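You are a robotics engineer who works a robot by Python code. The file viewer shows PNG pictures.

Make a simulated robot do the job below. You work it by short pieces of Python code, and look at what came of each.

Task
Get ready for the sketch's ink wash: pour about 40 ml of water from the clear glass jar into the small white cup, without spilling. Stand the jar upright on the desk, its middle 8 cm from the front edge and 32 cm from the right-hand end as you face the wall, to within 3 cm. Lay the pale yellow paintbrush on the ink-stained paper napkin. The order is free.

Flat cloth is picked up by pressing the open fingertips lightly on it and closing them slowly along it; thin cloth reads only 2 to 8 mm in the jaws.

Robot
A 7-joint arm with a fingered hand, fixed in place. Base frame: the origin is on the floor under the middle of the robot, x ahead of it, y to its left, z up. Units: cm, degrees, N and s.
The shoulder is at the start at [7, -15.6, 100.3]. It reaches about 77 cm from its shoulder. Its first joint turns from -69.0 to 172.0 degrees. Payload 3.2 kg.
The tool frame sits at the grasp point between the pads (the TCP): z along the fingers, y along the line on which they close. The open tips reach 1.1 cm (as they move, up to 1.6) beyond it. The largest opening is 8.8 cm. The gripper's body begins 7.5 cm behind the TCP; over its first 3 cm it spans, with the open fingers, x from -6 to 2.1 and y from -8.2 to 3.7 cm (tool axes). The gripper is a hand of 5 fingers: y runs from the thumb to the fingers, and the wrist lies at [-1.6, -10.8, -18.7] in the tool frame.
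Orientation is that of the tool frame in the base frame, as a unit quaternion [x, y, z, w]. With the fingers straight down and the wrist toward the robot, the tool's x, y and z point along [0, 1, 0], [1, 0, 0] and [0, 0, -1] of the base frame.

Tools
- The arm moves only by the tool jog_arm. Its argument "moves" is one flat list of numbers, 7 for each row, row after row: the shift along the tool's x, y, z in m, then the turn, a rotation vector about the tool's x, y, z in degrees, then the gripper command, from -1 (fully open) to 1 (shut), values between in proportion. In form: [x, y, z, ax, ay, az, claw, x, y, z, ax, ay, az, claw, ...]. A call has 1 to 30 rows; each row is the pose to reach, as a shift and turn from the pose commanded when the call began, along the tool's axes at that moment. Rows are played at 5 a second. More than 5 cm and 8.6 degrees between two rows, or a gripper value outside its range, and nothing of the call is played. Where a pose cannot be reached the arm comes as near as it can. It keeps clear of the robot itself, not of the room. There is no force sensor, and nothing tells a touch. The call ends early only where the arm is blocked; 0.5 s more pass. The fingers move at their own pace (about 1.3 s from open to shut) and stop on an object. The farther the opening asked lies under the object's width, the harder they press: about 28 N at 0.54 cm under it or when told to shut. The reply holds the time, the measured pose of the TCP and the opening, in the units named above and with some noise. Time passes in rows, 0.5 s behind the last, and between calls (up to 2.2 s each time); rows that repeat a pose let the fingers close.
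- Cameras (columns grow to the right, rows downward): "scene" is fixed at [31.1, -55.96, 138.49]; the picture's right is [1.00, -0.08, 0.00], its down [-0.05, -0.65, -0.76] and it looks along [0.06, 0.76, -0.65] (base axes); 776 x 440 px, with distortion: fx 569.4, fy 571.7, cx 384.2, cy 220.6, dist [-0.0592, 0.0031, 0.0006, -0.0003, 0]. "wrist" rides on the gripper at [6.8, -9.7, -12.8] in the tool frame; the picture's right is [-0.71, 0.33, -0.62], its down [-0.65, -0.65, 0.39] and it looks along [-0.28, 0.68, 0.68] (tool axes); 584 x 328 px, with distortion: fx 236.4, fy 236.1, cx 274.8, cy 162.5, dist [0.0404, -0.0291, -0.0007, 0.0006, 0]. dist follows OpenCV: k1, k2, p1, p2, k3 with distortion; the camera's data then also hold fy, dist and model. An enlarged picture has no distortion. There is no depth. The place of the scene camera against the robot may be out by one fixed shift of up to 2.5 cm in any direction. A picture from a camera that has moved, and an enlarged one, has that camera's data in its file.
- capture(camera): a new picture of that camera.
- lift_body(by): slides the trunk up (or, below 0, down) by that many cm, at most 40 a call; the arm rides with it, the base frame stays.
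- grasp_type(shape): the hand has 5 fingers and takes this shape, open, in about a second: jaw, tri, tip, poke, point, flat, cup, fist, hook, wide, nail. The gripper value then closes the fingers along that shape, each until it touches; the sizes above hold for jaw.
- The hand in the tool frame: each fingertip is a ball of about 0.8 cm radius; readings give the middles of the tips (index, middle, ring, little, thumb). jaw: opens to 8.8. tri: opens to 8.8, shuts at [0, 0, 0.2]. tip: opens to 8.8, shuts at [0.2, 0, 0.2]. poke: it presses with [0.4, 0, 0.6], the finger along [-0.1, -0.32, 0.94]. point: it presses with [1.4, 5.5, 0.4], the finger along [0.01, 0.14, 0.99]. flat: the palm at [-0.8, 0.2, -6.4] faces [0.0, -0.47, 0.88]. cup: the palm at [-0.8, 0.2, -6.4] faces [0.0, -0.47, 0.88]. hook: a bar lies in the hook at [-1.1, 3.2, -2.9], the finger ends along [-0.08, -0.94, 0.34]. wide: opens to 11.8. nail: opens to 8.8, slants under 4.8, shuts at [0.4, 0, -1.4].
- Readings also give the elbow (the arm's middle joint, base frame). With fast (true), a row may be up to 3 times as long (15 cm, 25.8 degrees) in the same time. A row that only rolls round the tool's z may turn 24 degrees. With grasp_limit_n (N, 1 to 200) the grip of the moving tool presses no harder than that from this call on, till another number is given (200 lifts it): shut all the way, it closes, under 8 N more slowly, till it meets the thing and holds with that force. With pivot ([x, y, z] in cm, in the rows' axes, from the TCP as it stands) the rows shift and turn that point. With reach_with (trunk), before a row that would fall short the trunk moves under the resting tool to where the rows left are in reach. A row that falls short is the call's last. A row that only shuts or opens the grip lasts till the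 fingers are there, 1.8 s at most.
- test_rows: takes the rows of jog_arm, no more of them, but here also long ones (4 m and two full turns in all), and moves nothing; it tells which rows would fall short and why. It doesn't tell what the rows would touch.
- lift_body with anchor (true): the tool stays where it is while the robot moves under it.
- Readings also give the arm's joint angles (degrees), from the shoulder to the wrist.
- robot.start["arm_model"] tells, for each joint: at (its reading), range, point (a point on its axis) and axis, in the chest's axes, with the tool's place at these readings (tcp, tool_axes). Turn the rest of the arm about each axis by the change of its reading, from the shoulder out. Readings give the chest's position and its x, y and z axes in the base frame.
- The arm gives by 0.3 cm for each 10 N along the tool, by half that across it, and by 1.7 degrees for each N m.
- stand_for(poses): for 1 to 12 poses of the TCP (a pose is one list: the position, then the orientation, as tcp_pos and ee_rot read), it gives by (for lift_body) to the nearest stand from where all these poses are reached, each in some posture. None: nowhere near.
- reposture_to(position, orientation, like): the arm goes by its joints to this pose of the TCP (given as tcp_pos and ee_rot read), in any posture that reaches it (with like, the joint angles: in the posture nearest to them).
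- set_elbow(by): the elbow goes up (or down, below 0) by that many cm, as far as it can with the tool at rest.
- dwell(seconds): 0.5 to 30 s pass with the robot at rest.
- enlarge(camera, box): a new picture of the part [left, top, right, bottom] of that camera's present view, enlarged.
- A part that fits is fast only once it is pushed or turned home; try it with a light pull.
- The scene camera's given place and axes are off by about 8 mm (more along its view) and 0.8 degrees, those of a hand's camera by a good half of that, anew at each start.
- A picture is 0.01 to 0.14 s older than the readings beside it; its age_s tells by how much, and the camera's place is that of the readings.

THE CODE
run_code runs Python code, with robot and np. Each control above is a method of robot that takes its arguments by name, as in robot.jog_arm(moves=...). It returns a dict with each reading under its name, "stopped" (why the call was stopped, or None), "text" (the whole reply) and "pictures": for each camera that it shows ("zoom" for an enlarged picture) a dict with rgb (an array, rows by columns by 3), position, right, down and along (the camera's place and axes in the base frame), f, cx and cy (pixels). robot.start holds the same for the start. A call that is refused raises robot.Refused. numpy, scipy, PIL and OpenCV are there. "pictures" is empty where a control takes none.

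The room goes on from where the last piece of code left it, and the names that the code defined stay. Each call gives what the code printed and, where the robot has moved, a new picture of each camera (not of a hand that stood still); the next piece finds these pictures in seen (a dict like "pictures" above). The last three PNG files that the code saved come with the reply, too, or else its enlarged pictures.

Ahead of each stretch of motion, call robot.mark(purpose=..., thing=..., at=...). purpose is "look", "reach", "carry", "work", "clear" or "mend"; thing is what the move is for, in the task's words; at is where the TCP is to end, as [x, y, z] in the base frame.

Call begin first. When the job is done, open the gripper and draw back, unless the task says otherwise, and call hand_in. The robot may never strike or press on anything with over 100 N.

Request:
begin()

```text
The code runs in /workdir/runs/start0.
t: 0.0
tcp_pos: [14.7, 22.79, 98.7]
ee_rot: [0.707, 0.707, 0.0, 0.0]
width: 8.8
shape: jaw
fingertips: [[0.85, 5.03, -0.12], [-1.05, 5.17, 0.28], [-2.73, 5.05, -0.03], [-4.54, 4.71, -1.95], [-0.04, -5.15, 0.19]]
joint angles: [154.1, -15.6, 107.7, 98.1, 117.3, 95.2, -60.9]
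elbow: [16.41, -6.33, 121.44]
trunk travel left (down, up): [-62.8, 21.2]
chest position: [-0.08, -0.02, 100.19]
chest axes: [[1.0, 0.0, 0.0003], [0.0, 1.0, -0.0001], [-0.0003, 0.0001, 1.0]]
at 0 s; pictures: scene, wrist
```

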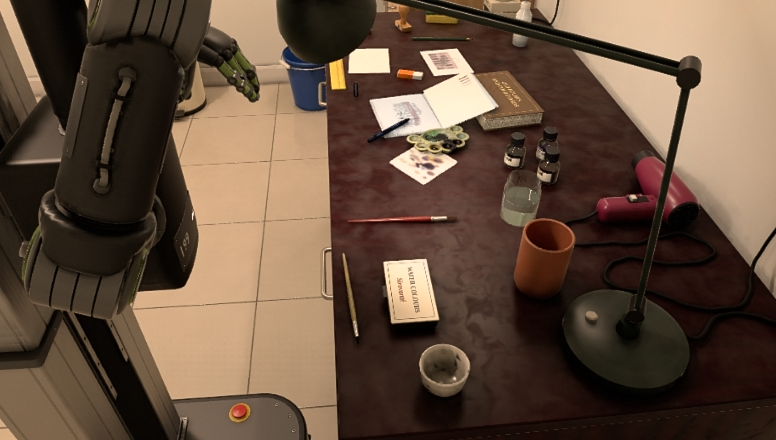

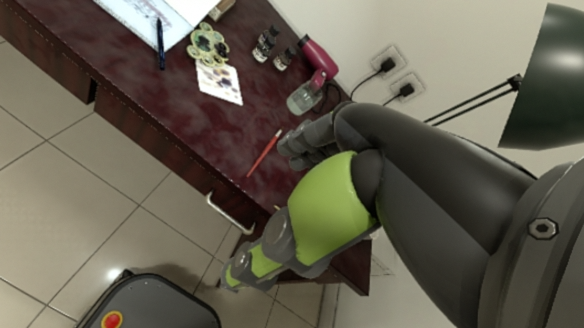

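```python
print(robot.start.keys())
for k,v in robot.start.items():
    if k not in ('pictures',): print(k, v)
for c,p in robot.start['pictures'].items():
    print(c,{k:(v if k!='rgb' else v.shape) for k,v in p.items()})
from PIL import Image
for c,p in robot.start['pictures'].items():
    Image.fromarray(p['rgb']).resize((p['rgb'].shape[1]*2,p['rgb'].shape[0]*2),Image.LANCZOS).save(c+'0.png')
```

```text
dict_keys(['stopped', 'text', 't', 'tcp_pos', 'ee_rot', 'width', 'shape', 'fingertips', 'joint angles', 'elbow', 'trunk travel left (down, up)', 'chest position', 'chest axes', 'pictures', 'arm_model'])
stopped None
text t: 0.0
tcp_pos: [14.7, 22.79, 98.7]
ee_rot: [0.707, 0.707, 0.0, 0.0]
width: 8.8
shape: jaw
fingertips: [[0.85, 5.03, -0.12], [-1.05, 5.17, 0.28], [-2.73, 5.05, -0.03], [-4.54, 4.71, -1.95], [-0.04, -5.15, 0.19]]
joint angles: [154.1, -15.6, 107.7, 98.1, 117.3, 95.2, -60.9]
elbow: [16.41, -6.33, 121.44]
trunk travel left (down, up): [-62.8, 21.2]
chest position: [-0.08, -0.02, 100.19]
chest axes: [[1.0, 0.0, 0.0003], [0.0, 1.0, -0.0001], [-0.0003, 0.0001, 1.0]]
t 0.0
tcp_pos [14.7, 22.79, 98.7]
ee_rot [0.707, 0.707, 0.0, 0.0]
width 8.8
shape jaw
fingertips [[0.85, 5.03, -0.12], [-1.05, 5.17, 0.28], [-2.73, 5.05, -0.03], [-4.54, 4.71, -1.95], [-0.04, -5.15, 0.19]]
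joint angles [154.1, -15.6, 107.7, 98.1, 117.3, 95.2, -60.9]
elbow [16.41, -6.33, 121.44]
trunk travel left (down, up) [-62.8, 21.2]
chest position [-0.08, -0.02, 100.19]
chest axes [[1.0, 0.0, 0.0003], [0.0, 1.0, -0.0001], [-0.0003, 0.0001, 1.0]]
arm_model {'at': [154.09, -15.62, 107.66, 98.09, 117.25, 95.16, -60.93], 'range': [[-66.0, 170.0], [-23.0, 147.0], [-147.0, 147.0], [2.0, 144.0], [-164.0, 164.0], [-115.0, 115.0], [-172.0, 172.0]], 'point': [[7.03, -9.02, 0.02], [7.03, -15.58, 0.02], [10.16, -13.57, 6.48], [16.41, -6.31, 21.27], [13.16, 3.23, 21.53], [4.1, 21.14, 17.02], [7.41, 21.14, 12.63]], 'axis': [[0.0, -1.0, -0.0001], [0.8994, 0.0, -0.4371], [0.421, 0.2691, 0.8662], [-0.8213, -0.2923, 0.49], [-0.4404, 0.8707, -0.2189], [-0.6984, -0.4855, -0.5258], [0.6014, 0.0, -0.7989]], 'slides': [False, False, False, False, False, False, False], 'tcp': [14.87, 22.76, -1.66], 'tool_axes': [[0.0004, 1.0, 0.0003], [1.0, -0.0004, -0.0005], [-0.0005, 0.0003, -1.0]]}
scene {'position': array([ 31.1 , -55.96, 138.49]), 'right': array([ 0.9965, -0.084 ,  0.    ]), 'down': array([-0.0545, -0.6465, -0.7609]), 'along': array([ 0.064 ,  0.7583, -0.6488]), 'f': 569.4, 'cx': 384.2, 'cy': 220.6, 'fy': 571.7, 'dist': array([-0.0592,  0.0031,  0.0006, -0.0003,  0.    ]), 'model': 'radial', 'age_s': 0.074, 'rgb': (440, 776, 3)}
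wrist {'position': array([  5.01,  29.46, 111.37]), 'right': array([ 0.3315, -0.7072,  0.6245]), 'down': array([-0.6529, -0.6498, -0.3893]), 'along': array([ 0.681 , -0.2787, -0.6772]), 'f': 236.4, 'cx': 274.8, 'cy': 162.5, 'fy': 236.1, 'dist': array([ 0.0404, -0.0291, -0.0007,  0.0006,  0.    ]), 'model': 'radial', 'age_s': 0.041, 'rgb': (328, 584, 3)}
at 0 s; pictures: scene0.png, wrist0.png
```

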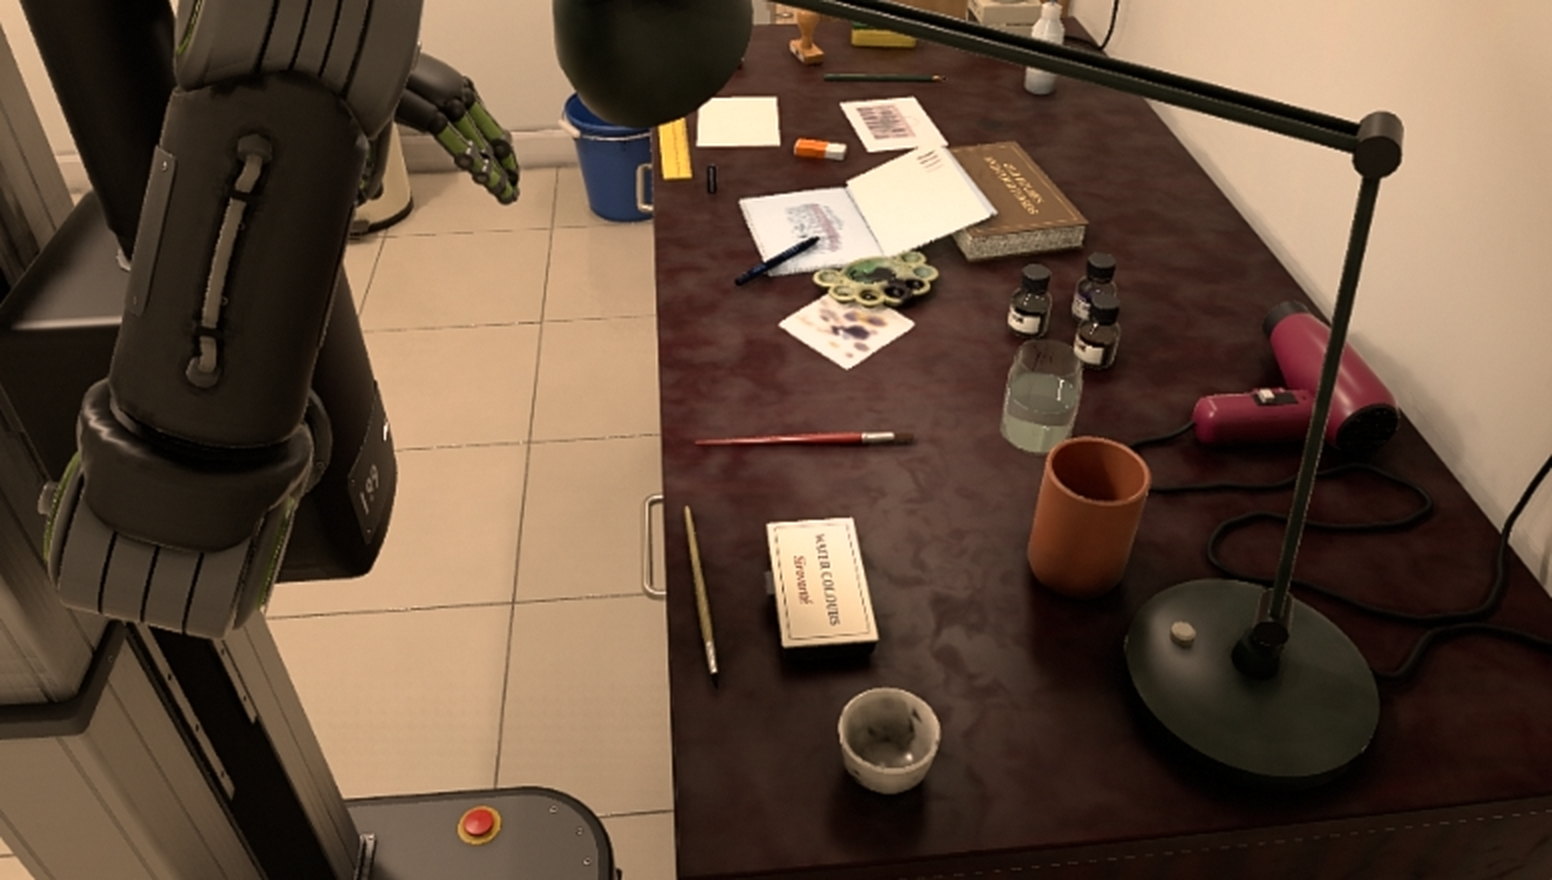

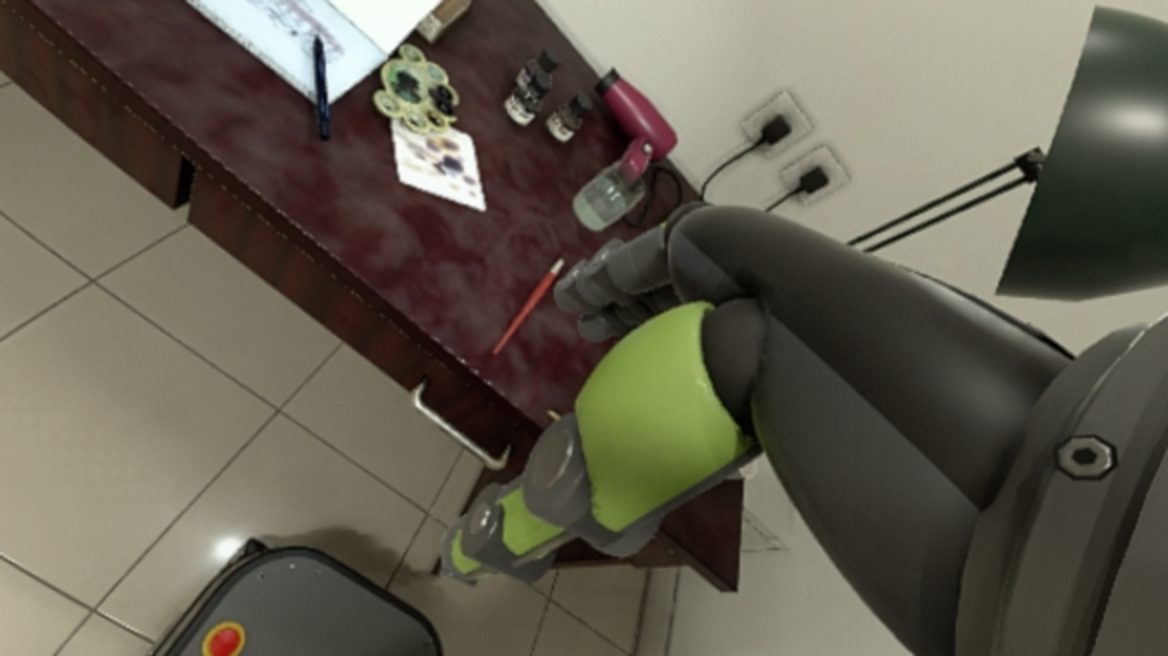

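```python
import cv2
from scipy.spatial.transform import Rotation as Rot
def ray(p,u,v):
    d=p.get('dist',None)
    fy=p.get('fy',p['f'])
    if d is not None and np.any(np.array(d)!=0):
        K=np.array([[p['f'],0,p['cx']],[0,fy,p['cy']],[0,0,1]])
        x,y=cv2.undistortPoints(np.array([[[u,v]]],float),K,np.array(d,float))[0,0]
    else:
        x,y=(u-p['cx'])/p['f'],(v-p['cy'])/fy
    r=np.array(p['along'])+x*np.array(p['right'])+y*np.array(p['down'])
    return np.array(p['position'],float), r/np.linalg.norm(r)
def onz(p,u,v,z):
    o,r=ray(p,u,v); return o+r*(z-o[2])/r[2]
def proj(p,P):
    P=np.atleast_2d(P)-np.array(p['position'])
    X=np.stack([P@p['right'],P@p['down'],P@p['along']],1)
    d=p.get('dist',None)
    if d is None: d=np.zeros(5)
    K=np.array([[p['f'],0,p['cx']],[0,p.get('fy',p['f']),p['cy']],[0,0,1]])
    return cv2.projectPoints(X.astype(float),np.zeros(3),np.zeros(3),K,np.array(d,float))[0][:,0]
def tri(*obs):
    A=np.zeros((3,3));b=np.zeros(3);rs=[]
    for p,u,v in obs:
        o,r=ray(p,u,v);M=np.eye(3)-np.outer(r,r);A+=M;b+=M@o;rs.append((o,M))
    X=np.linalg.solve(A,b)
    return X,[float(np.linalg.norm(M@(X-o))) for o,M in rs]
S0=robot.start['pictures']['scene'];W0=robot.start['pictures']['wrist']
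Z={}
def zoom(name,cam,box):
    r=robot.enlarge(camera=cam,box=box)
    Z[name]=r['pictures']['zoom']
    Image.fromarray(Z[name]['rgb']).save(name+'.png')
    print(name,{k:(v if k!='rgb' else v.shape) for k,v in Z[name].items()})
    return Z[name]
zoom('sjar','scene',[460,150,600,310])
zoom('scup','scene',[320,240,500,410])
zoom('snap','scene',[330,110,510,235])
```

```text
sjar {'position': array([ 31.1 , -55.96, 138.49]), 'right': array([ 0.9965, -0.084 ,  0.    ]), 'down': array([-0.0545, -0.6465, -0.7609]), 'along': array([ 0.064 ,  0.7583, -0.6488]), 'f': 1565.0, 'cx': -16.0, 'cy': 195.3, 'age_s': 0.074, 'rgb': (443, 776, 3)}
scup {'position': array([ 31.1 , -55.96, 138.49]), 'right': array([ 0.9965, -0.084 ,  0.    ]), 'down': array([-0.0545, -0.6465, -0.7609]), 'along': array([ 0.064 ,  0.7583, -0.6488]), 'f': 1474.5, 'cx': 320.2, 'cy': -50.2, 'age_s': 0.074, 'rgb': (443, 776, 3)}
snap {'position': array([ 31.1 , -55.96, 138.49]), 'right': array([ 0.9965, -0.084 ,  0.    ]), 'down': array([-0.0545, -0.6465, -0.7609]), 'along': array([ 0.064 ,  0.7583, -0.6488]), 'f': 2012.5, 'cx': 260.5, 'cy': 391.5, 'age_s': 0.074, 'rgb': (443, 776, 3)}
at 0 s; pictures: sjar.png, scup.png, snap.png
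```

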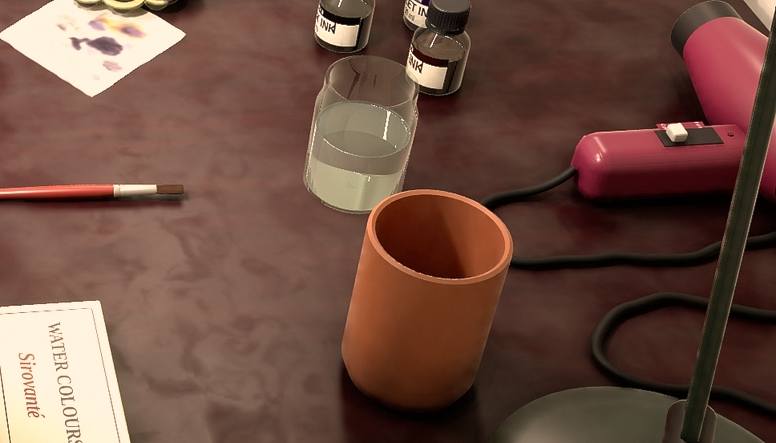

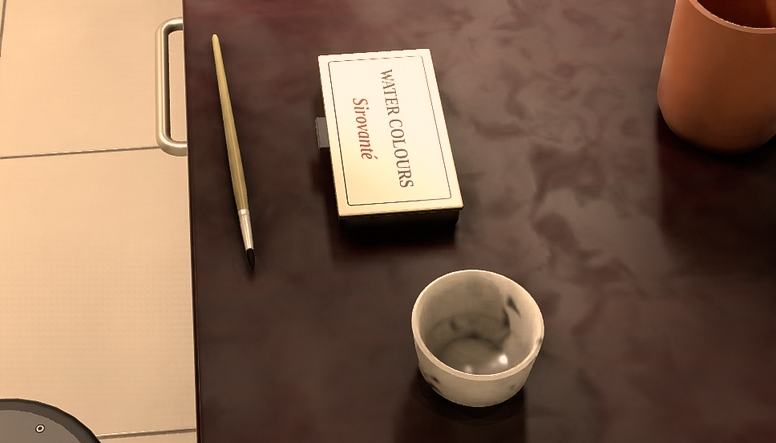

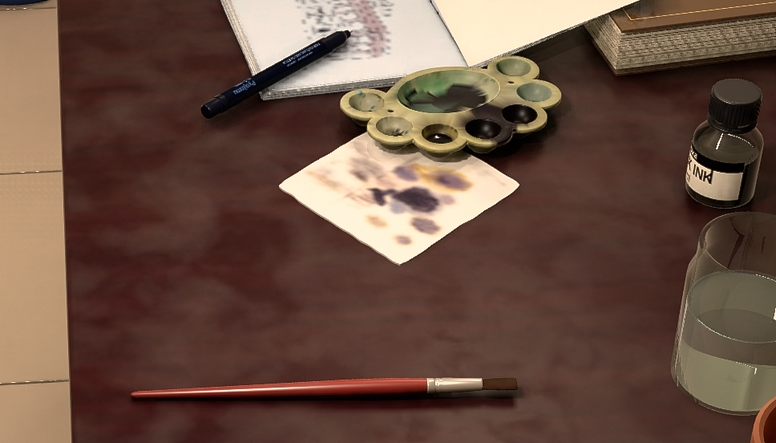

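```python
zoom('wnap','wrist',[170,10,350,130])
zoom('wbr','wrist',[190,100,390,300])
zoom('sjar2','scene',[480,160,560,235])
```

```text
wnap {'position': array([  5.01,  29.46, 111.37]), 'right': array([ 0.3315, -0.7072,  0.6245]), 'down': array([-0.6529, -0.6498, -0.3893]), 'along': array([ 0.681 , -0.2787, -0.6772]), 'f': 653.0, 'cx': 332.4, 'cy': 416.3, 'age_s': 0.041, 'rgb': (327, 584, 3)}
wbr {'position': array([  5.01,  29.46, 111.37]), 'right': array([ 0.3315, -0.7072,  0.6245]), 'down': array([-0.6529, -0.6498, -0.3893]), 'along': array([ 0.681 , -0.2787, -0.6772]), 'f': 389.2, 'cx': 267.4, 'cy': 102.6, 'age_s': 0.041, 'rgb': (327, 584, 3)}
sjar2 {'position': array([ 31.1 , -55.96, 138.49]), 'right': array([ 0.9965, -0.084 ,  0.    ]), 'down': array([-0.0545, -0.6465, -0.7609]), 'along': array([ 0.064 ,  0.7583, -0.6488]), 'f': 3351.8, 'cx': -415.6, 'cy': 357.6, 'age_s': 0.074, 'rgb': (443, 776, 3)}
at 0 s; pictures: wnap.png, wbr.png, sjar2.png
```

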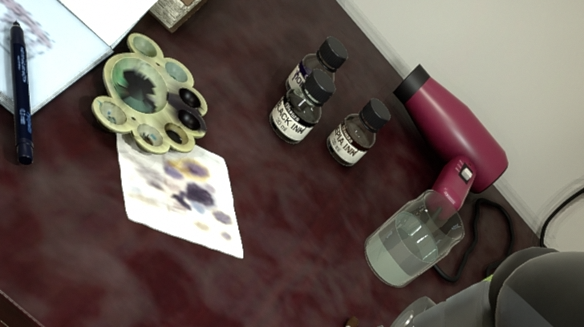

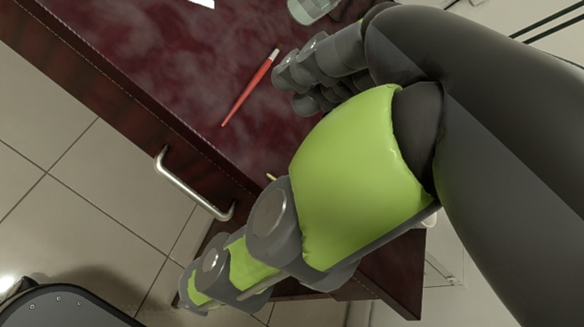

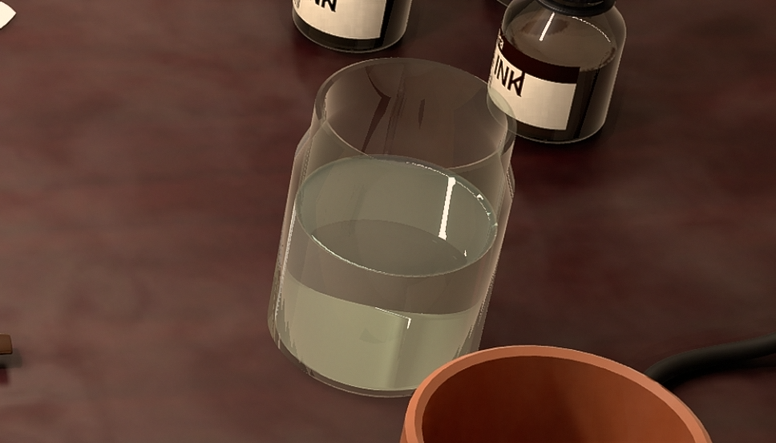

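```python
pairs={'napA':(('snap',400,264),('wnap',243,258)),'napB':(('snap',279,186),('wnap',127,219)),'napC':(('snap',518,185),('wnap',224,157)),
'redtail':(('snap',132,395),('wbr',222,127)),'pen':(('snap',205,112),('wnap',24,162)),'ytail':(('scup',215,35),('wbr',268,175)),'pentip':(('snap',351,33),('wnap',15,21))}
for k,(a,b) in pairs.items():
    X,e=tri((Z[a[0]],a[1],a[2]),(Z[b[0]],b[1],b[2])); print(k,X.round(2),np.round(e,2))
```

```text
napA [45.96 27.84 75.9 ] [0.84 0.84]
napB [40.32 35.59 75.82] [0.84 0.84]
napC [53.35 34.4  76.12] [0.94 0.94]
redtail [31.74 18.36 75.78] [0.79 0.79]
pen [36.65 41.82 76.89] [0.87 0.87]
ytail [30.76 10.33 75.87] [0.72 0.72]
pentip [45.86 49.75 77.05] [0.91 0.91]
at 0 s; pictures: none, as the robot has not moved
```

```python
z=zoom('shand','scene',[170,20,290,120])
def T_of(r):
    return Rot.from_quat(r['ee_rot']).as_matrix(), np.array(r['tcp_pos'],float)
R,t=T_of(robot.start)
tips=np.array(robot.start['fingertips'])@R.T+t
print(tips); 
im=z['rgb'].copy()
for (u,v),P in zip(proj(z,tips),tips):
    rad=z['f']*0.8/np.linalg.norm(P-z['position'])
    cv2.circle(im,(int(u),int(v)),int(rad),(255,0,0),1)
Image.fromarray(im).resize((1552,886),Image.LANCZOS).save('o.png')
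im=cv2.resize(W0['rgb'],None,fx=2,fy=2,interpolation=cv2.INTER_CUBIC)
for (u,v),P in zip(proj(W0,tips),tips):
    rad=W0['f']*0.8/((P-W0['position'])@W0['along'])
    cv2.circle(im,(int(2*u+.5),int(2*v+.5)),int(2*rad),(255,0,0),1)
Image.fromarray(im).save('o2.png')
```

```text
shand {'position': array([ 31.1 , -55.96, 138.49]), 'right': array([ 0.9965, -0.084 ,  0.    ]), 'down': array([-0.0545, -0.6465, -0.7609]), 'along': array([ 0.064 ,  0.7583, -0.6488]), 'f': 2455.4, 'cx': 1061.0, 'cy': 876.1, 'age_s': 0.074, 'rgb': (443, 776, 3)}
[[ 19.73  23.64  98.82]
 [ 19.87  21.74  98.42]
 [ 19.75  20.06  98.73]
 [ 19.41  18.25 100.65]
 [  9.55  22.75  98.51]]
at 0 s; pictures: shand.png, o.png, o2.png
```

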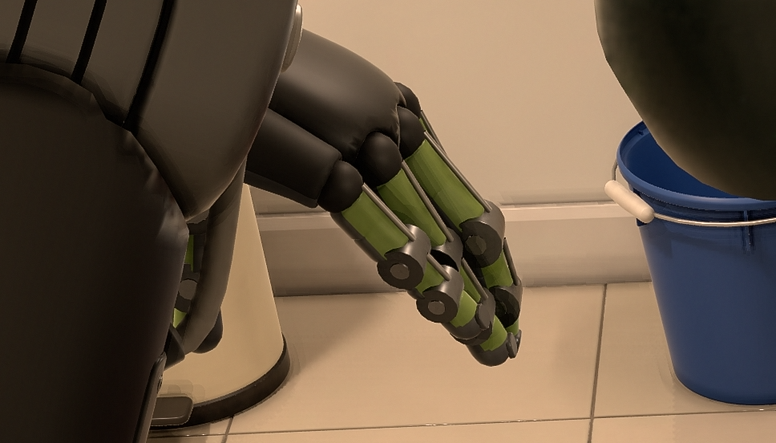

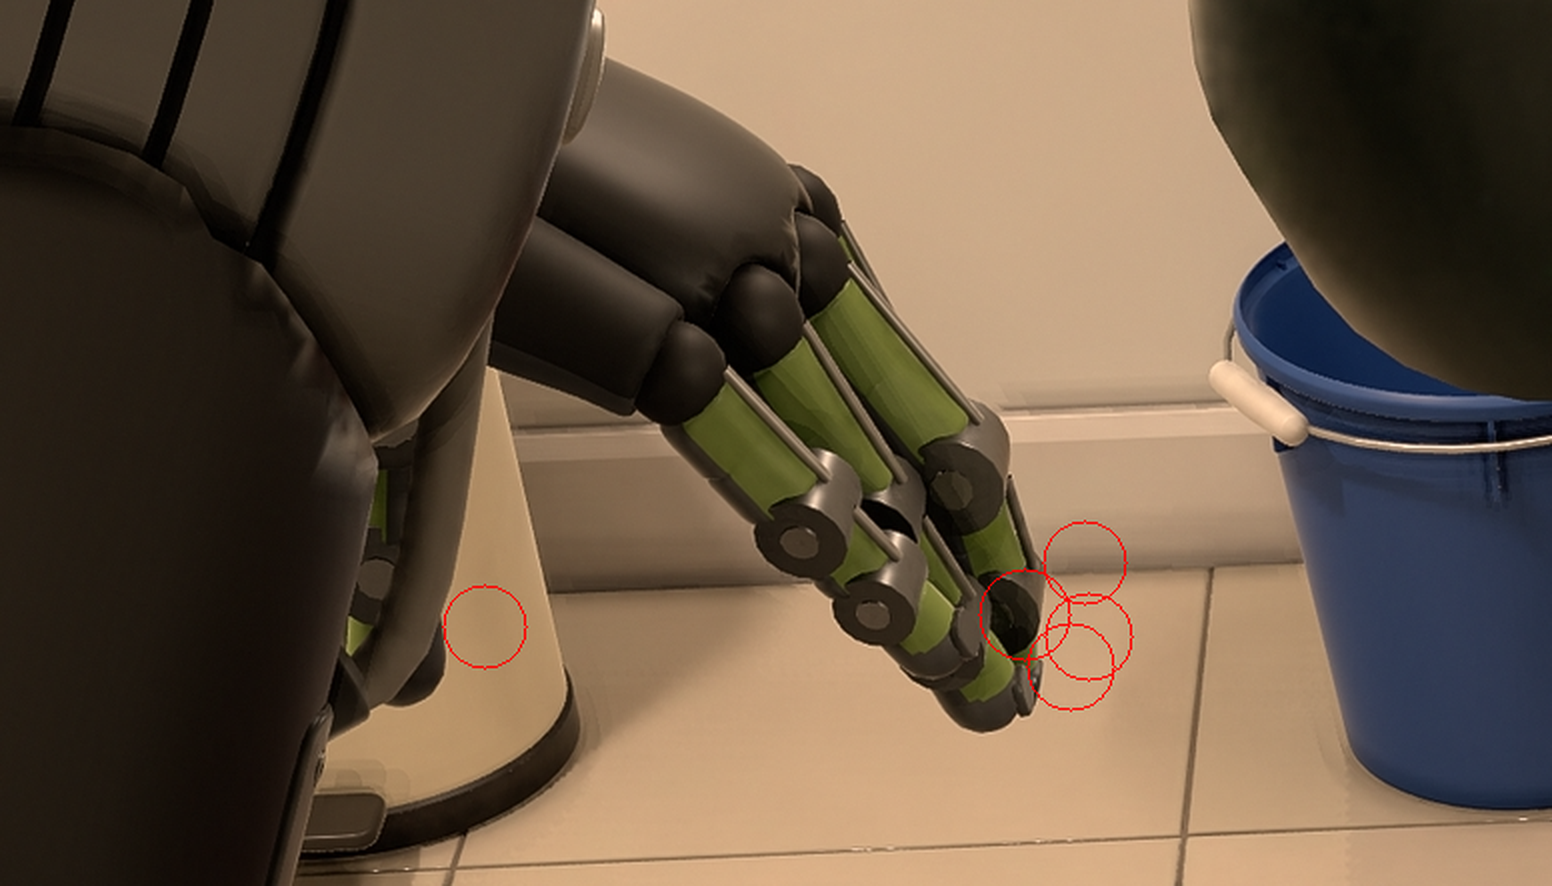

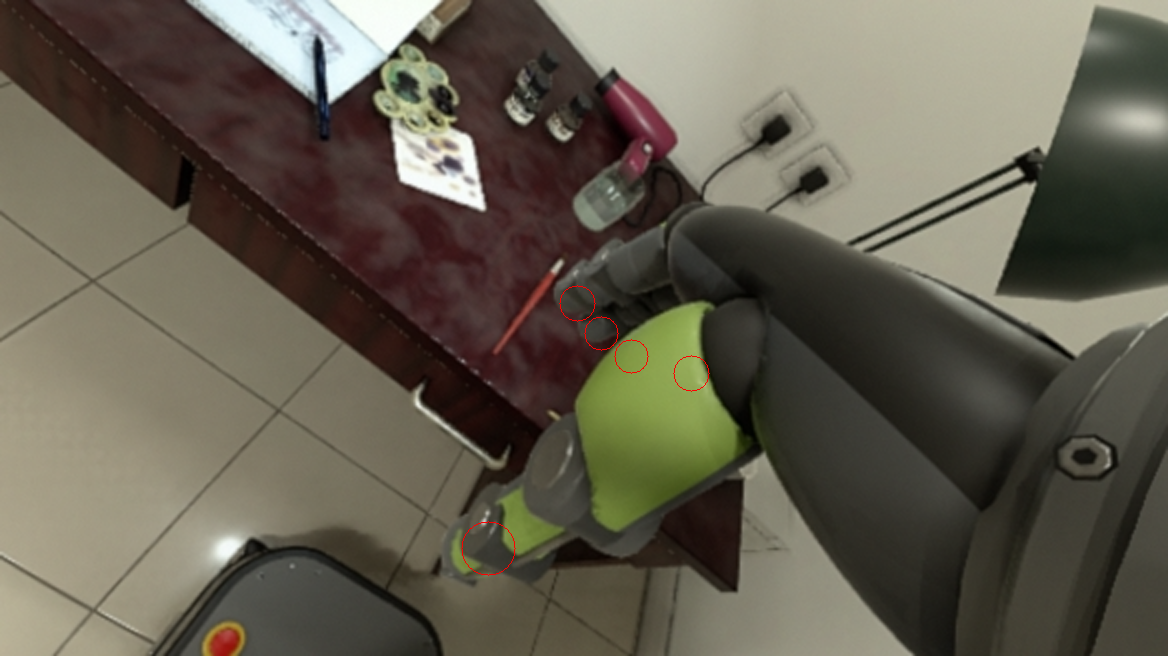

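```python
zoom('slamp','scene',[250,0,450,110])
zoom('wlamp','wrist',[400,0,584,170])
zoom('sdesk','scene',[320,330,776,440])
```

```text
slamp {'position': array([ 31.1 , -55.96, 138.49]), 'right': array([ 0.9965, -0.084 ,  0.    ]), 'down': array([-0.0545, -0.6465, -0.7609]), 'along': array([ 0.064 ,  0.7583, -0.6488]), 'f': 2183.8, 'cx': 521.0, 'cy': 859.8, 'age_s': 0.074, 'rgb': (443, 776, 3)}
wlamp {'position': array([  5.01,  29.46, 111.37]), 'right': array([ 0.3315, -0.7072,  0.6245]), 'down': array([-0.6529, -0.6498, -0.3893]), 'along': array([ 0.681 , -0.2787, -0.6772]), 'f': 412.3, 'cx': -110.8, 'cy': 313.2, 'age_s': 0.041, 'rgb': (327, 584, 3)}
sdesk {'position': array([ 31.1 , -55.96, 138.49]), 'right': array([ 0.9965, -0.084 ,  0.    ]), 'down': array([-0.0545, -0.6465, -0.7609]), 'along': array([ 0.064 ,  0.7583, -0.6488]), 'f': 935.4, 'cx': 106.3, 'cy': 55.9, 'age_s': 0.074, 'rgb': (443, 776, 3)}
at 0 s; pictures: slamp.png, wlamp.png, sdesk.png
```

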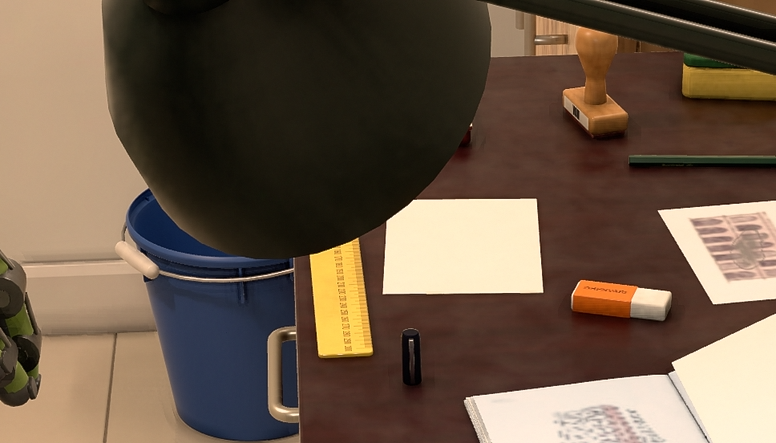

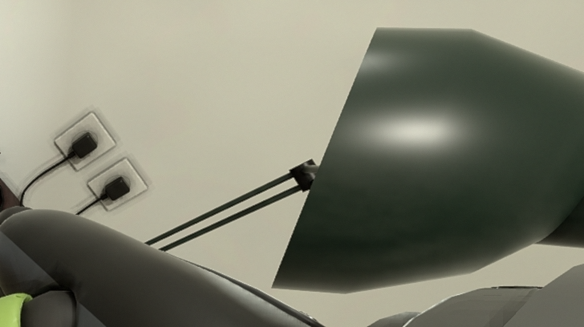

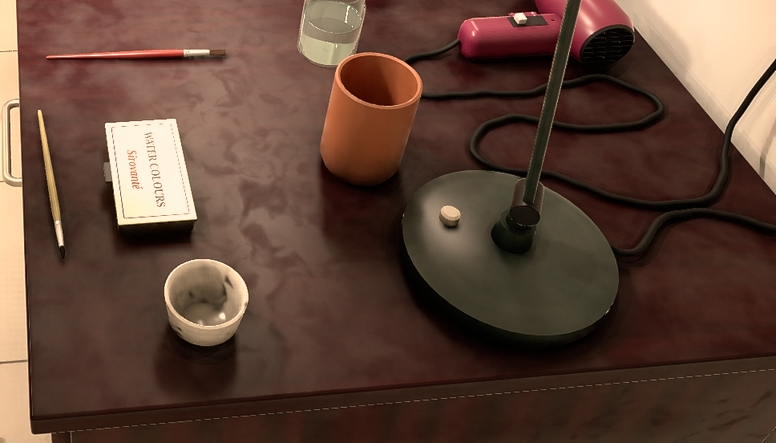

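```python
from scipy.optimize import least_squares
Z['S0']=S0; Z['W0']=W0
CAMT={}  # name -> ('s',) or ('w',R,t)
R0,t0=T_of(robot.start)
for n in ['sjar','scup','snap','sjar2','shand','slamp','sdesk','S0']: CAMT[n]=('s',)
for n in ['wnap','wbr','wlamp','W0']: CAMT[n]=('w',R0,t0)
def corr(name,x):
    p=dict(Z[name]); c=CAMT[name]
    if c[0]=='s':
        dR=Rot.from_rotvec(np.radians(x[3:6])).as_matrix(); dp=x[0:3]
    else:
        R=c[1]; dR=R@Rot.from_rotvec(np.radians(x[9:12])).as_matrix()@R.T; dp=R@x[6:9]
    p['position']=np.array(p['position'])+dp
    for k in ('right','down','along'): p[k]=dR@np.array(p[k])
    return p
# tracks: name -> (height over desk or None, sigma, [(pic,u,v,sig_mrad)])
TR={
'napA':(0.1,0.15,[('snap',400,264),('wnap',243,258)]),
'napB':(0.1,0.15,[('snap',279,186),('wnap',127,219)]),
'napC':(0.1,0.15,[('snap',518,185),('wnap',224,157)]),
'redtail':(0.3,0.15,[('snap',132,395),('wbr',222,127)]),
'ytail':(0.3,0.15,[('scup',215,35),('wbr',268,175)]),
'pen':(0.6,0.5,[('snap',205,112),('wnap',24,162)]),
'pentip':(None,0,[('snap',351,33),('wnap',15,21)]),
'corner':(0,0.2,[('sdesk',32,420),('wbr',421,315)]),
'lampel':(None,0,[('S0',688,72),('wlamp',306,176)]),
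}
KN=[('shand',491,347,tips[2],0.2),('shand',469,322,tips[3],0.2),('shand',202,333,tips[4],0.3),
    ('W0',287.5,147,tips[0],0.2),('W0',297,163,tips[1],0.2),('W0',236,277,tips[4],0.4)]
def solve(verbose=True):
    names=list(TR)
    def res(x):
        C={n:corr(n,x) for n in CAMT}
        r=list(x[0:3]/1.5)+list(x[3:6]/0.5)+list(x[6:9]/0.3)+list(x[9:12]/0.3)
        for i,n in enumerate(names):
            P=x[13+3*i:16+3*i]; h,s,obs=TR[n]
            if h is not None: r.append((P[2]-x[12]-h)/s)
            for o in obs:
                p=C[o[0]]; sg=(0.0012 if CAMT[o[0]][0]=='s' else 0.003)*(o[3] if len(o)>3 else 1)
                r+=list((proj(p,P)[0]-o[1:3])/p['f']/sg)
        for n,u,v,P,s in KN:
            p=C[n]; r+=list((proj(p,P)[0]-[u,v])/p['f']*((P-p['position'])@p['along'])/s)
        return np.array(r)
    x0=np.zeros(13); x0[12]=75.5
    x0=np.concatenate([x0]+[tri(*[(Z[o[0]],o[1],o[2]) for o in TR[n][2]])[0] for n in names])
    s=least_squares(res,x0,loss='soft_l1',f_scale=2)
    cov=np.linalg.inv(s.jac.T@s.jac); sd=np.sqrt(np.diag(cov))
    x=s.x
    if verbose:
        print('scene',x[:6].round(2),'wrist',x[6:12].round(2),'desk',x[12].round(2),sd[12].round(2),'cost',s.cost,len(s.fun), 'maxres',np.abs(s.fun).max())
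        for i,n in enumerate(names): print(n,x[13+3*i:16+3*i].round(2),sd[13+3*i:16+3*i].round(2))
    return x,{n:x[13+3*i:16+3*i] for i,n in enumerate(names)}
X,PT=solve()
```

```text
scene [ 1.35 -0.57  0.43  0.22 -0.12 -0.08] wrist [-0.31  0.15  0.14  0.17 -0.22  0.09] desk 75.57 0.34 cost 6.050976930056209 67 maxres 1.1123601018465124
napA [47.15 27.67 75.68] [0.42 0.27 0.35]
napB [41.46 35.53 75.62] [0.37 0.3  0.35]
napC [54.73 34.38 75.74] [0.51 0.33 0.36]
redtail [32.66 18.11 75.78] [0.27 0.24 0.34]
ytail [31.66 10.08 75.86] [0.26 0.28 0.34]
pen [37.83 41.95 76.55] [0.35 0.35 0.37]
pentip [47.25 50.07 76.64] [0.47 0.45 0.4 ]
corner [ 30.21 -21.79  75.56] [0.32 0.59 0.37]
lampel [ 65.83  -9.2  115.32] [0.66 0.52 0.33]
at 0 s; pictures: none, as the robot has not moved
```

```python
H=X[12]
C=lambda n: corr(n,X)
def oz(n,u,v,h=0): return onz(C(n),u,v,H+h).round(2)
print('front edge',oz('slamp',295,260),oz('snap',60,50),oz('snap',70,420),oz('scup',184,10),oz('scup',197,430),oz('sdesk',32,420))
print('front edge wrist',oz('W0',10,0),oz('W0',100,80),oz('W0',200,163),oz('W0',270,215))
print('right edge',oz('sdesk',200,408),oz('sdesk',500,380),oz('sdesk',770,355))
print('ybrush',oz('scup',215,35,.3),oz('scup',244,210,.4),oz('scup',249,250,.35),oz('scup',252,270,.3))
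print('red',oz('snap',132,395,.3),oz('snap',518,383,.3))
print('box',[oz('scup',*p,2) for p in [(319,55),(429,49),(463,208),(338,216)]])
print('palette',[oz('snap',*p,1.2) for p in [(341,105),(370,140),(438,150),(490,143),(535,128),(562,95),(520,57)]])
print('ink',oz('sjar',342,38),oz('sjar',436,80))
print('pot',oz('sjar',408,365))
print('lamp base',oz('sdesk',510,250,2),oz('sdesk',403,215,2))
print('dryer',oz('sjar',578,180,1.5))
zoom('scup2','scene',[405,335,485,405])
zoom('wjar','wrist',[270,72,340,125])
zoom('sbr','scene',[320,245,400,345])
```

```text
front edge [29.28 80.91 75.57] [29.55 51.26 75.57] [29.69 16.77 75.57] [29.85 12.94 75.57] [ 30.02 -16.98  75.57] [ 30.19 -21.79  75.57]
front edge wrist [29.16 60.31 75.57] [28.69 45.38 75.57] [28.45 26.65 75.57] [29.34 10.2  75.57]
right edge [ 42.37 -21.9   75.57] [ 65.   -21.57  75.57] [ 86.37 -21.28  75.57]
ybrush [31.75 10.15 75.87] [32.89 -3.97 75.97] [33.03 -6.69 75.92] [33.13 -7.97 75.87]
red [32.72 18.02 75.87] [51.52 17.35 75.87]
box [array([37.87,  6.12, 77.57]), array([44.46,  6.08, 77.57]), array([44.54, -6.15, 77.57]), array([37.84, -6.14, 77.57])]
palette [array([45.65, 41.74, 76.77]), array([46.85, 37.97, 76.77]), array([50.5 , 36.65, 76.77]), array([53.51, 37.11, 76.77]), array([56.31, 38.42, 76.77]), array([58.54, 41.75, 76.77]), array([56.89, 46.15, 76.77])]
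ink [65.86 33.27 75.57] [70.99 27.75 75.57]
pot [61.22  1.59 75.57]
lamp base [ 69.52 -11.44  77.57] [62.01 -7.11 77.57]
dryer [75.64 14.74 77.07]
scup2 {'position': array([ 31.1 , -55.96, 138.49]), 'right': array([ 0.9965, -0.084 ,  0.    ]), 'down': array([-0.0545, -0.6465, -0.7609]), 'along': array([ 0.064 ,  0.7583, -0.6488]), 'f': 3557.5, 'cx': 5.3, 'cy': -713.7, 'age_s': 0.074, 'rgb': (443, 776, 3)}
wjar {'position': array([  5.01,  29.46, 111.37]), 'right': array([ 0.3315, -0.7072,  0.6245]), 'down': array([-0.6529, -0.6498, -0.3893]), 'along': array([ 0.681 , -0.2787, -0.6772]), 'f': 1470.2, 'cx': 105.1, 'cy': 559.9, 'age_s': 0.041, 'rgb': (327, 584, 3)}
sbr {'position': array([ 31.1 , -55.96, 138.49]), 'right': array([ 0.9965, -0.084 ,  0.    ]), 'down': array([-0.0545, -0.6465, -0.7609]), 'along': array([ 0.064 ,  0.7583, -0.6488]), 'f': 2520.3, 'cx': 495.4, 'cy': -107.6, 'age_s': 0.074, 'rgb': (443, 776, 3)}
at 0 s; pictures: scup2.png, wjar.png, sbr.png
```

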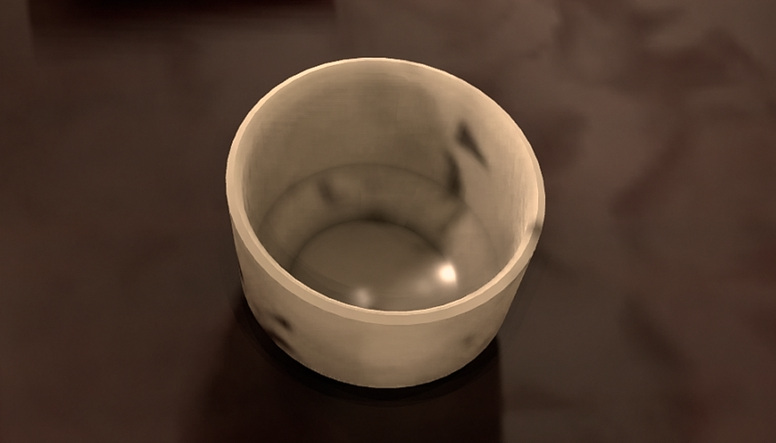

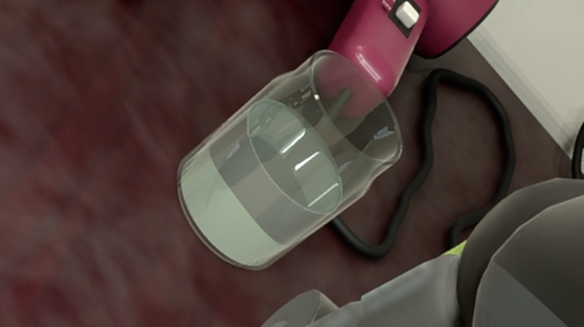

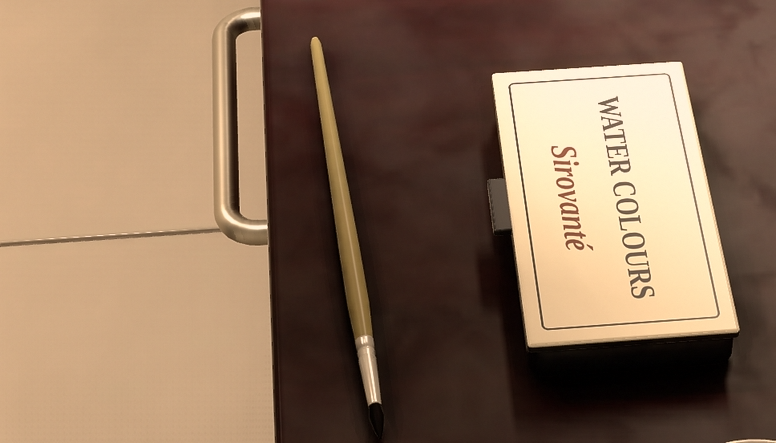

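```python
for n in ['scup2','sbr']: CAMT[n]=('s',)
CAMT['wjar']=('w',R0,t0)
def circ(c,r,z,n=120):
    a=np.linspace(0,2*np.pi,n); return np.stack([c[0]+r*np.cos(a),c[1]+r*np.sin(a),z+0*a],1)
def cres(name,pts,c,r,z):
    p=C(name); q=proj(p,circ(c,r,z,720)); 
    d=np.linalg.norm(np.array([c[0],c[1],z])-p['position'])/p['f']
    return [np.min(np.linalg.norm(q-np.array(a),axis=1))*d for a in pts]
D={'rim':{'sjar2':[(314,105),(330,75),(385,58),(440,63),(490,88),(514,125)],'wjar':[(311,65),(325,51),(360,68),(392,110),(402,148),(390,162)]},
'wat':{'sjar2':[(296,208),(320,168),(385,155),(450,172),(496,225),(470,265),(420,276),(350,263),(310,232)],'wjar':[(247,115),(265,99),(300,113),(330,155),(342,195),(325,213),(290,200),(258,160)]},
'base':{'sjar2':[(269,325),(290,365),(340,390),(390,397)],'wjar':[(178,185),(190,222),(220,256),(255,269)]}}
def f(x):
    r=[]
    for i,k in enumerate(D):
        for n,pts in D[k].items():
            c=x[:2]+(x[8:10] if n=='wjar' else 0)
            r+=cres(n,pts,c,x[2+2*i],x[3+2*i])
    return np.array(r+list(x[8:10]*0.05)+[(x[7]-H-0.3)*0.5])
s=least_squares(f,[62,17,2.7,85,2.8,80,3,75.9,0,0],diff_step=1e-3); xj=s.x; print(xj.round(2),np.abs(s.fun).max())
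def show(name,curves,fn,sc=2):
    p=C(name); im=cv2.resize(p['rgb'],None,fx=sc,fy=sc,interpolation=cv2.INTER_CUBIC)
    for cu in curves:
        q=(proj(p,cu)+0.5)*sc-0.5
        for a in q[::2]: cv2.circle(im,(int(round(a[0])),int(round(a[1]))),1,(0,255,255),-1)
    Image.fromarray(im).save(fn)
show('sjar2',[circ(xj[:2],xj[2+2*i],xj[3+2*i]) for i in range(3)],'o1.png')
show('wjar',[circ(xj[:2]+xj[8:10],xj[2+2*i],xj[3+2*i]) for i in range(3)],'o2.png')
cr=[(226,185),(250,108),(300,72),(370,57),(440,72),(510,120),(545,200),(520,272),(460,313),(390,324),(320,310),(250,255)]
for h in (3.5,4,4.5,5,5.5):
    s=least_squares(lambda x:cres('scup2',cr,x[:2],x[2],H+h),[43,-14,3.2],diff_step=1e-3); print(h,s.x.round(2),np.abs(s.fun).max().round(3))
```

```text
[61.96 16.67  2.7  84.    2.81 80.48  2.88 76.07 -0.36  0.28] 0.13282455523263634
3.5 [ 43.78 -14.52   3.19] 0.034
4 [ 43.68 -14.87   3.16] 0.034
4.5 [ 43.59 -15.22   3.14] 0.032
5 [ 43.49 -15.57   3.11] 0.031
5.5 [ 43.4  -15.93   3.08] 0.032
at 0 s; pictures: o1.png, o2.png
```

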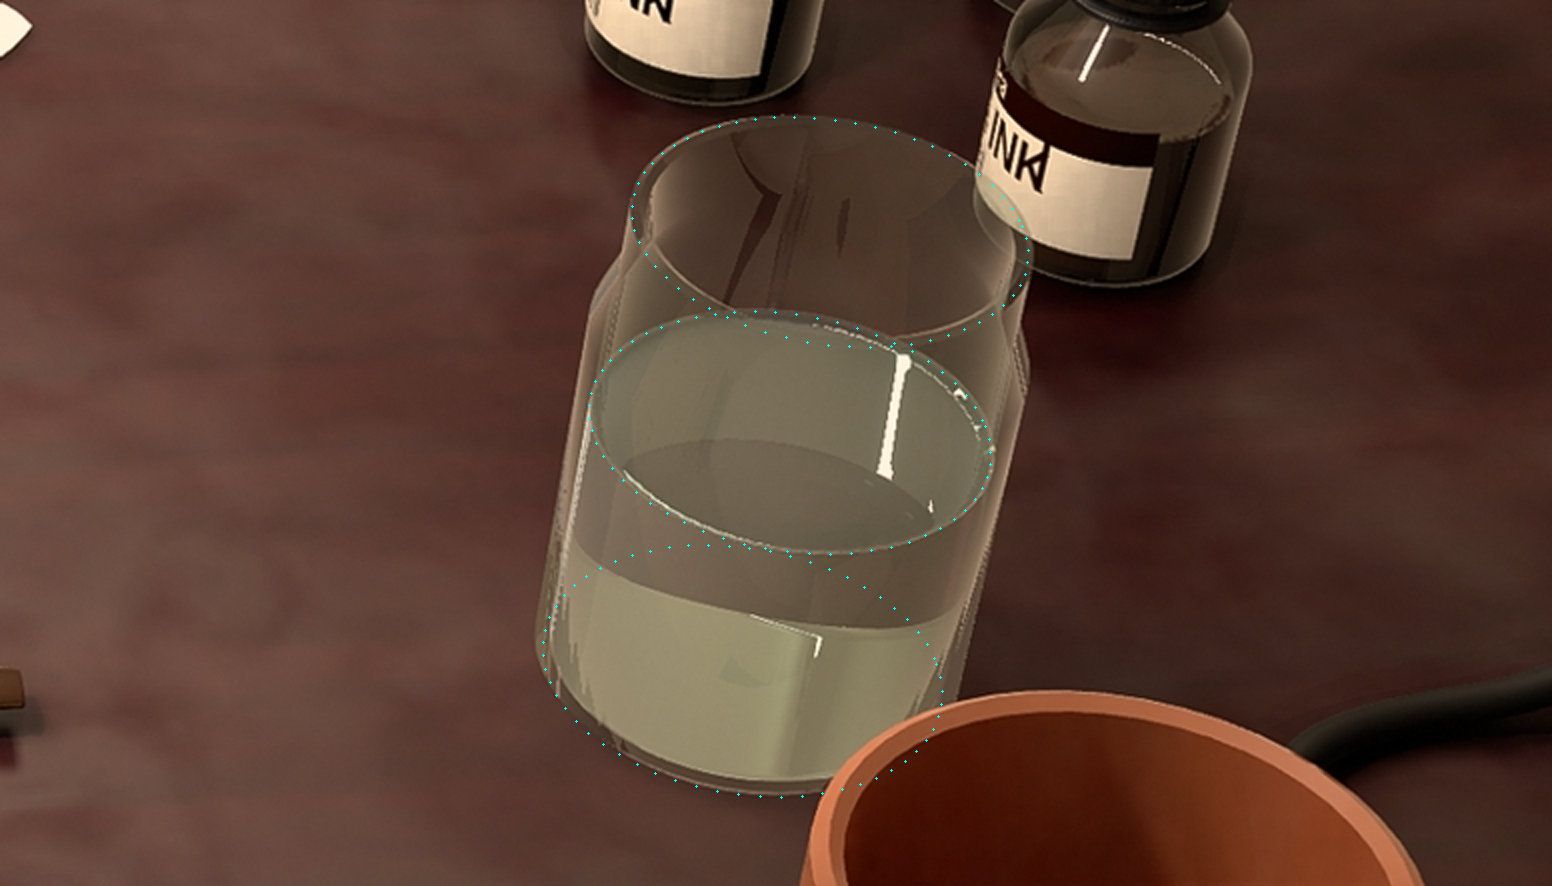

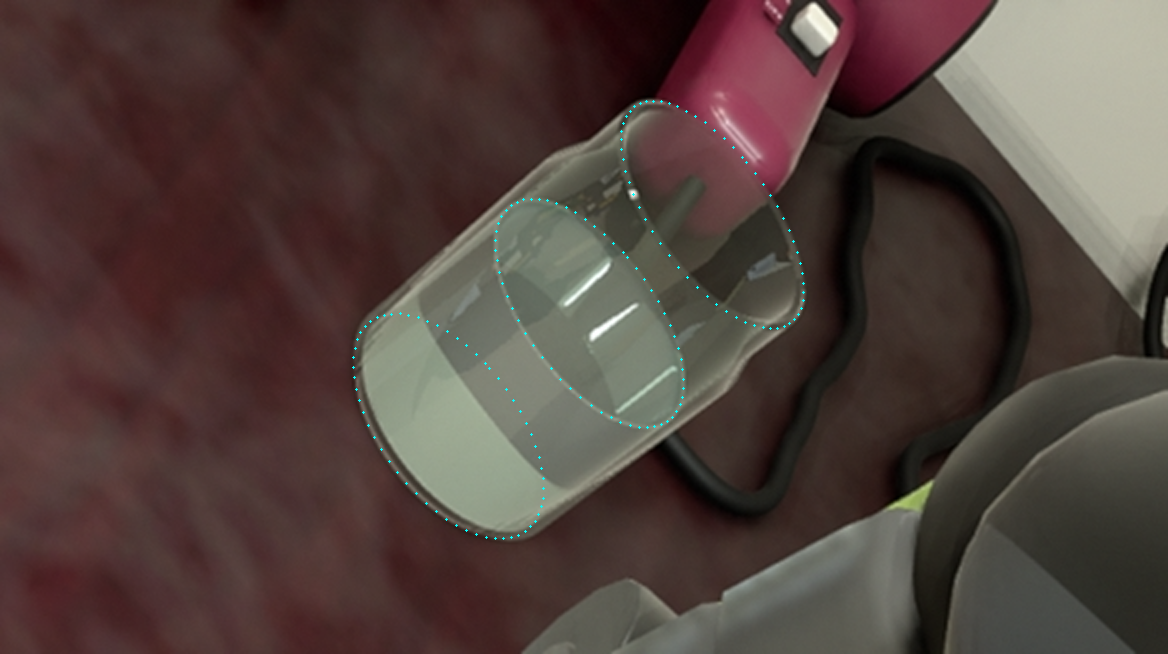

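```python
w=C('wlamp'); sl=C('slamp')
for uv in [(377,28),(273,288),(470,30),(345,293),(583,85),(540,244)]:
    print(uv, ray(w,*uv)[1].round(3))
for uv in [(103,30),(115,130),(180,225),(290,258),(380,225),(460,145),(491,30),(190,0),(500,0),(775,45)]:
    print(uv, ray(sl,*uv)[1].round(3))
a=ray(w,377,28)[1];b=ray(w,273,288)[1]; m=(a+b)/np.linalg.norm(a+b); half=np.arccos(a@m)
o=w['position']
for d in (30,35,40,45,50):
    P=o+m*d; print(d,P.round(1),'r',(d*np.sin(half)).round(1),proj(sl,P).round(0),(sl['f']*d*np.sin(half)/((P-sl['position'])@sl['along'])).round(0))
pot=[(369,225),(395,195),(435,189),(480,200),(512,243),(495,275),(455,284),(410,276),(378,252)]
for h in (9,10,11,12):
    s=least_squares(lambda x:cres('sjar',pot,x[:2],x[2],H+h),[60,2,4],diff_step=1e-3); print(h,s.x.round(2),np.abs(s.fun).max().round(3))
s=least_squares(lambda x:cres('sjar',[(343,355),(360,388),(405,409),(450,405),(474,380)],x[:2],x[2],H+0.7),[60,2,4],diff_step=1e-3); print(s.x.round(2))
s=least_squares(lambda x:cres('scup2',[(262,328),(300,362),(385,388),(450,372),(495,335)],x[:2],x[2],H+1.5),[43,-14,3],diff_step=1e-3); print(s.x.round(2))
```

```text
(377, 28) [ 0.899 -0.393  0.194]
(273, 288) [ 0.752 -0.658 -0.052]
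(470, 30) [ 0.859 -0.446  0.252]
(345, 293) [ 0.723 -0.691  0.022]
(583, 85) [ 0.787 -0.545  0.289]
(540, 244) [ 0.7   -0.686  0.2  ]
(103, 30) [-0.096  0.94  -0.328]
(115, 130) [-0.094  0.926 -0.365]
(180, 225) [-0.07   0.913 -0.403]
(290, 258) [-0.023  0.908 -0.418]
(380, 225) [ 0.017  0.914 -0.406]
(460, 145) [ 0.053  0.925 -0.376]
(491, 30) [ 0.068  0.941 -0.332]
(190, 0) [-0.058  0.946 -0.318]
(500, 0) [ 0.073  0.944 -0.321]
(775, 45) [ 0.189  0.923 -0.336]
30 [ 30.4  13.1 113.4] r 5.9 [[268.  66.]] 184.0
35 [ 34.6  10.4 113.8] r 6.8 [[404.  82.]] 222.0
40 [ 38.8   7.7 114.1] r 7.8 [[548.  99.]] 261.0
45 [ 43.    5.  114.5] r 8.8 [[701. 117.]] 303.0
50 [ 47.2   2.4 114.8] r 9.8 [[864. 137.]] 347.0
9 [61.53  2.32  3.72] 0.147
10 [60.99  1.24  3.66] 0.145
11 [60.46  0.16  3.59] 0.142
12 [59.93 -0.92  3.52] 0.139
[60.96  1.17  3.56]
[ 43.64 -15.02   2.77]
at 0 s; pictures: none, as the robot has not moved
```

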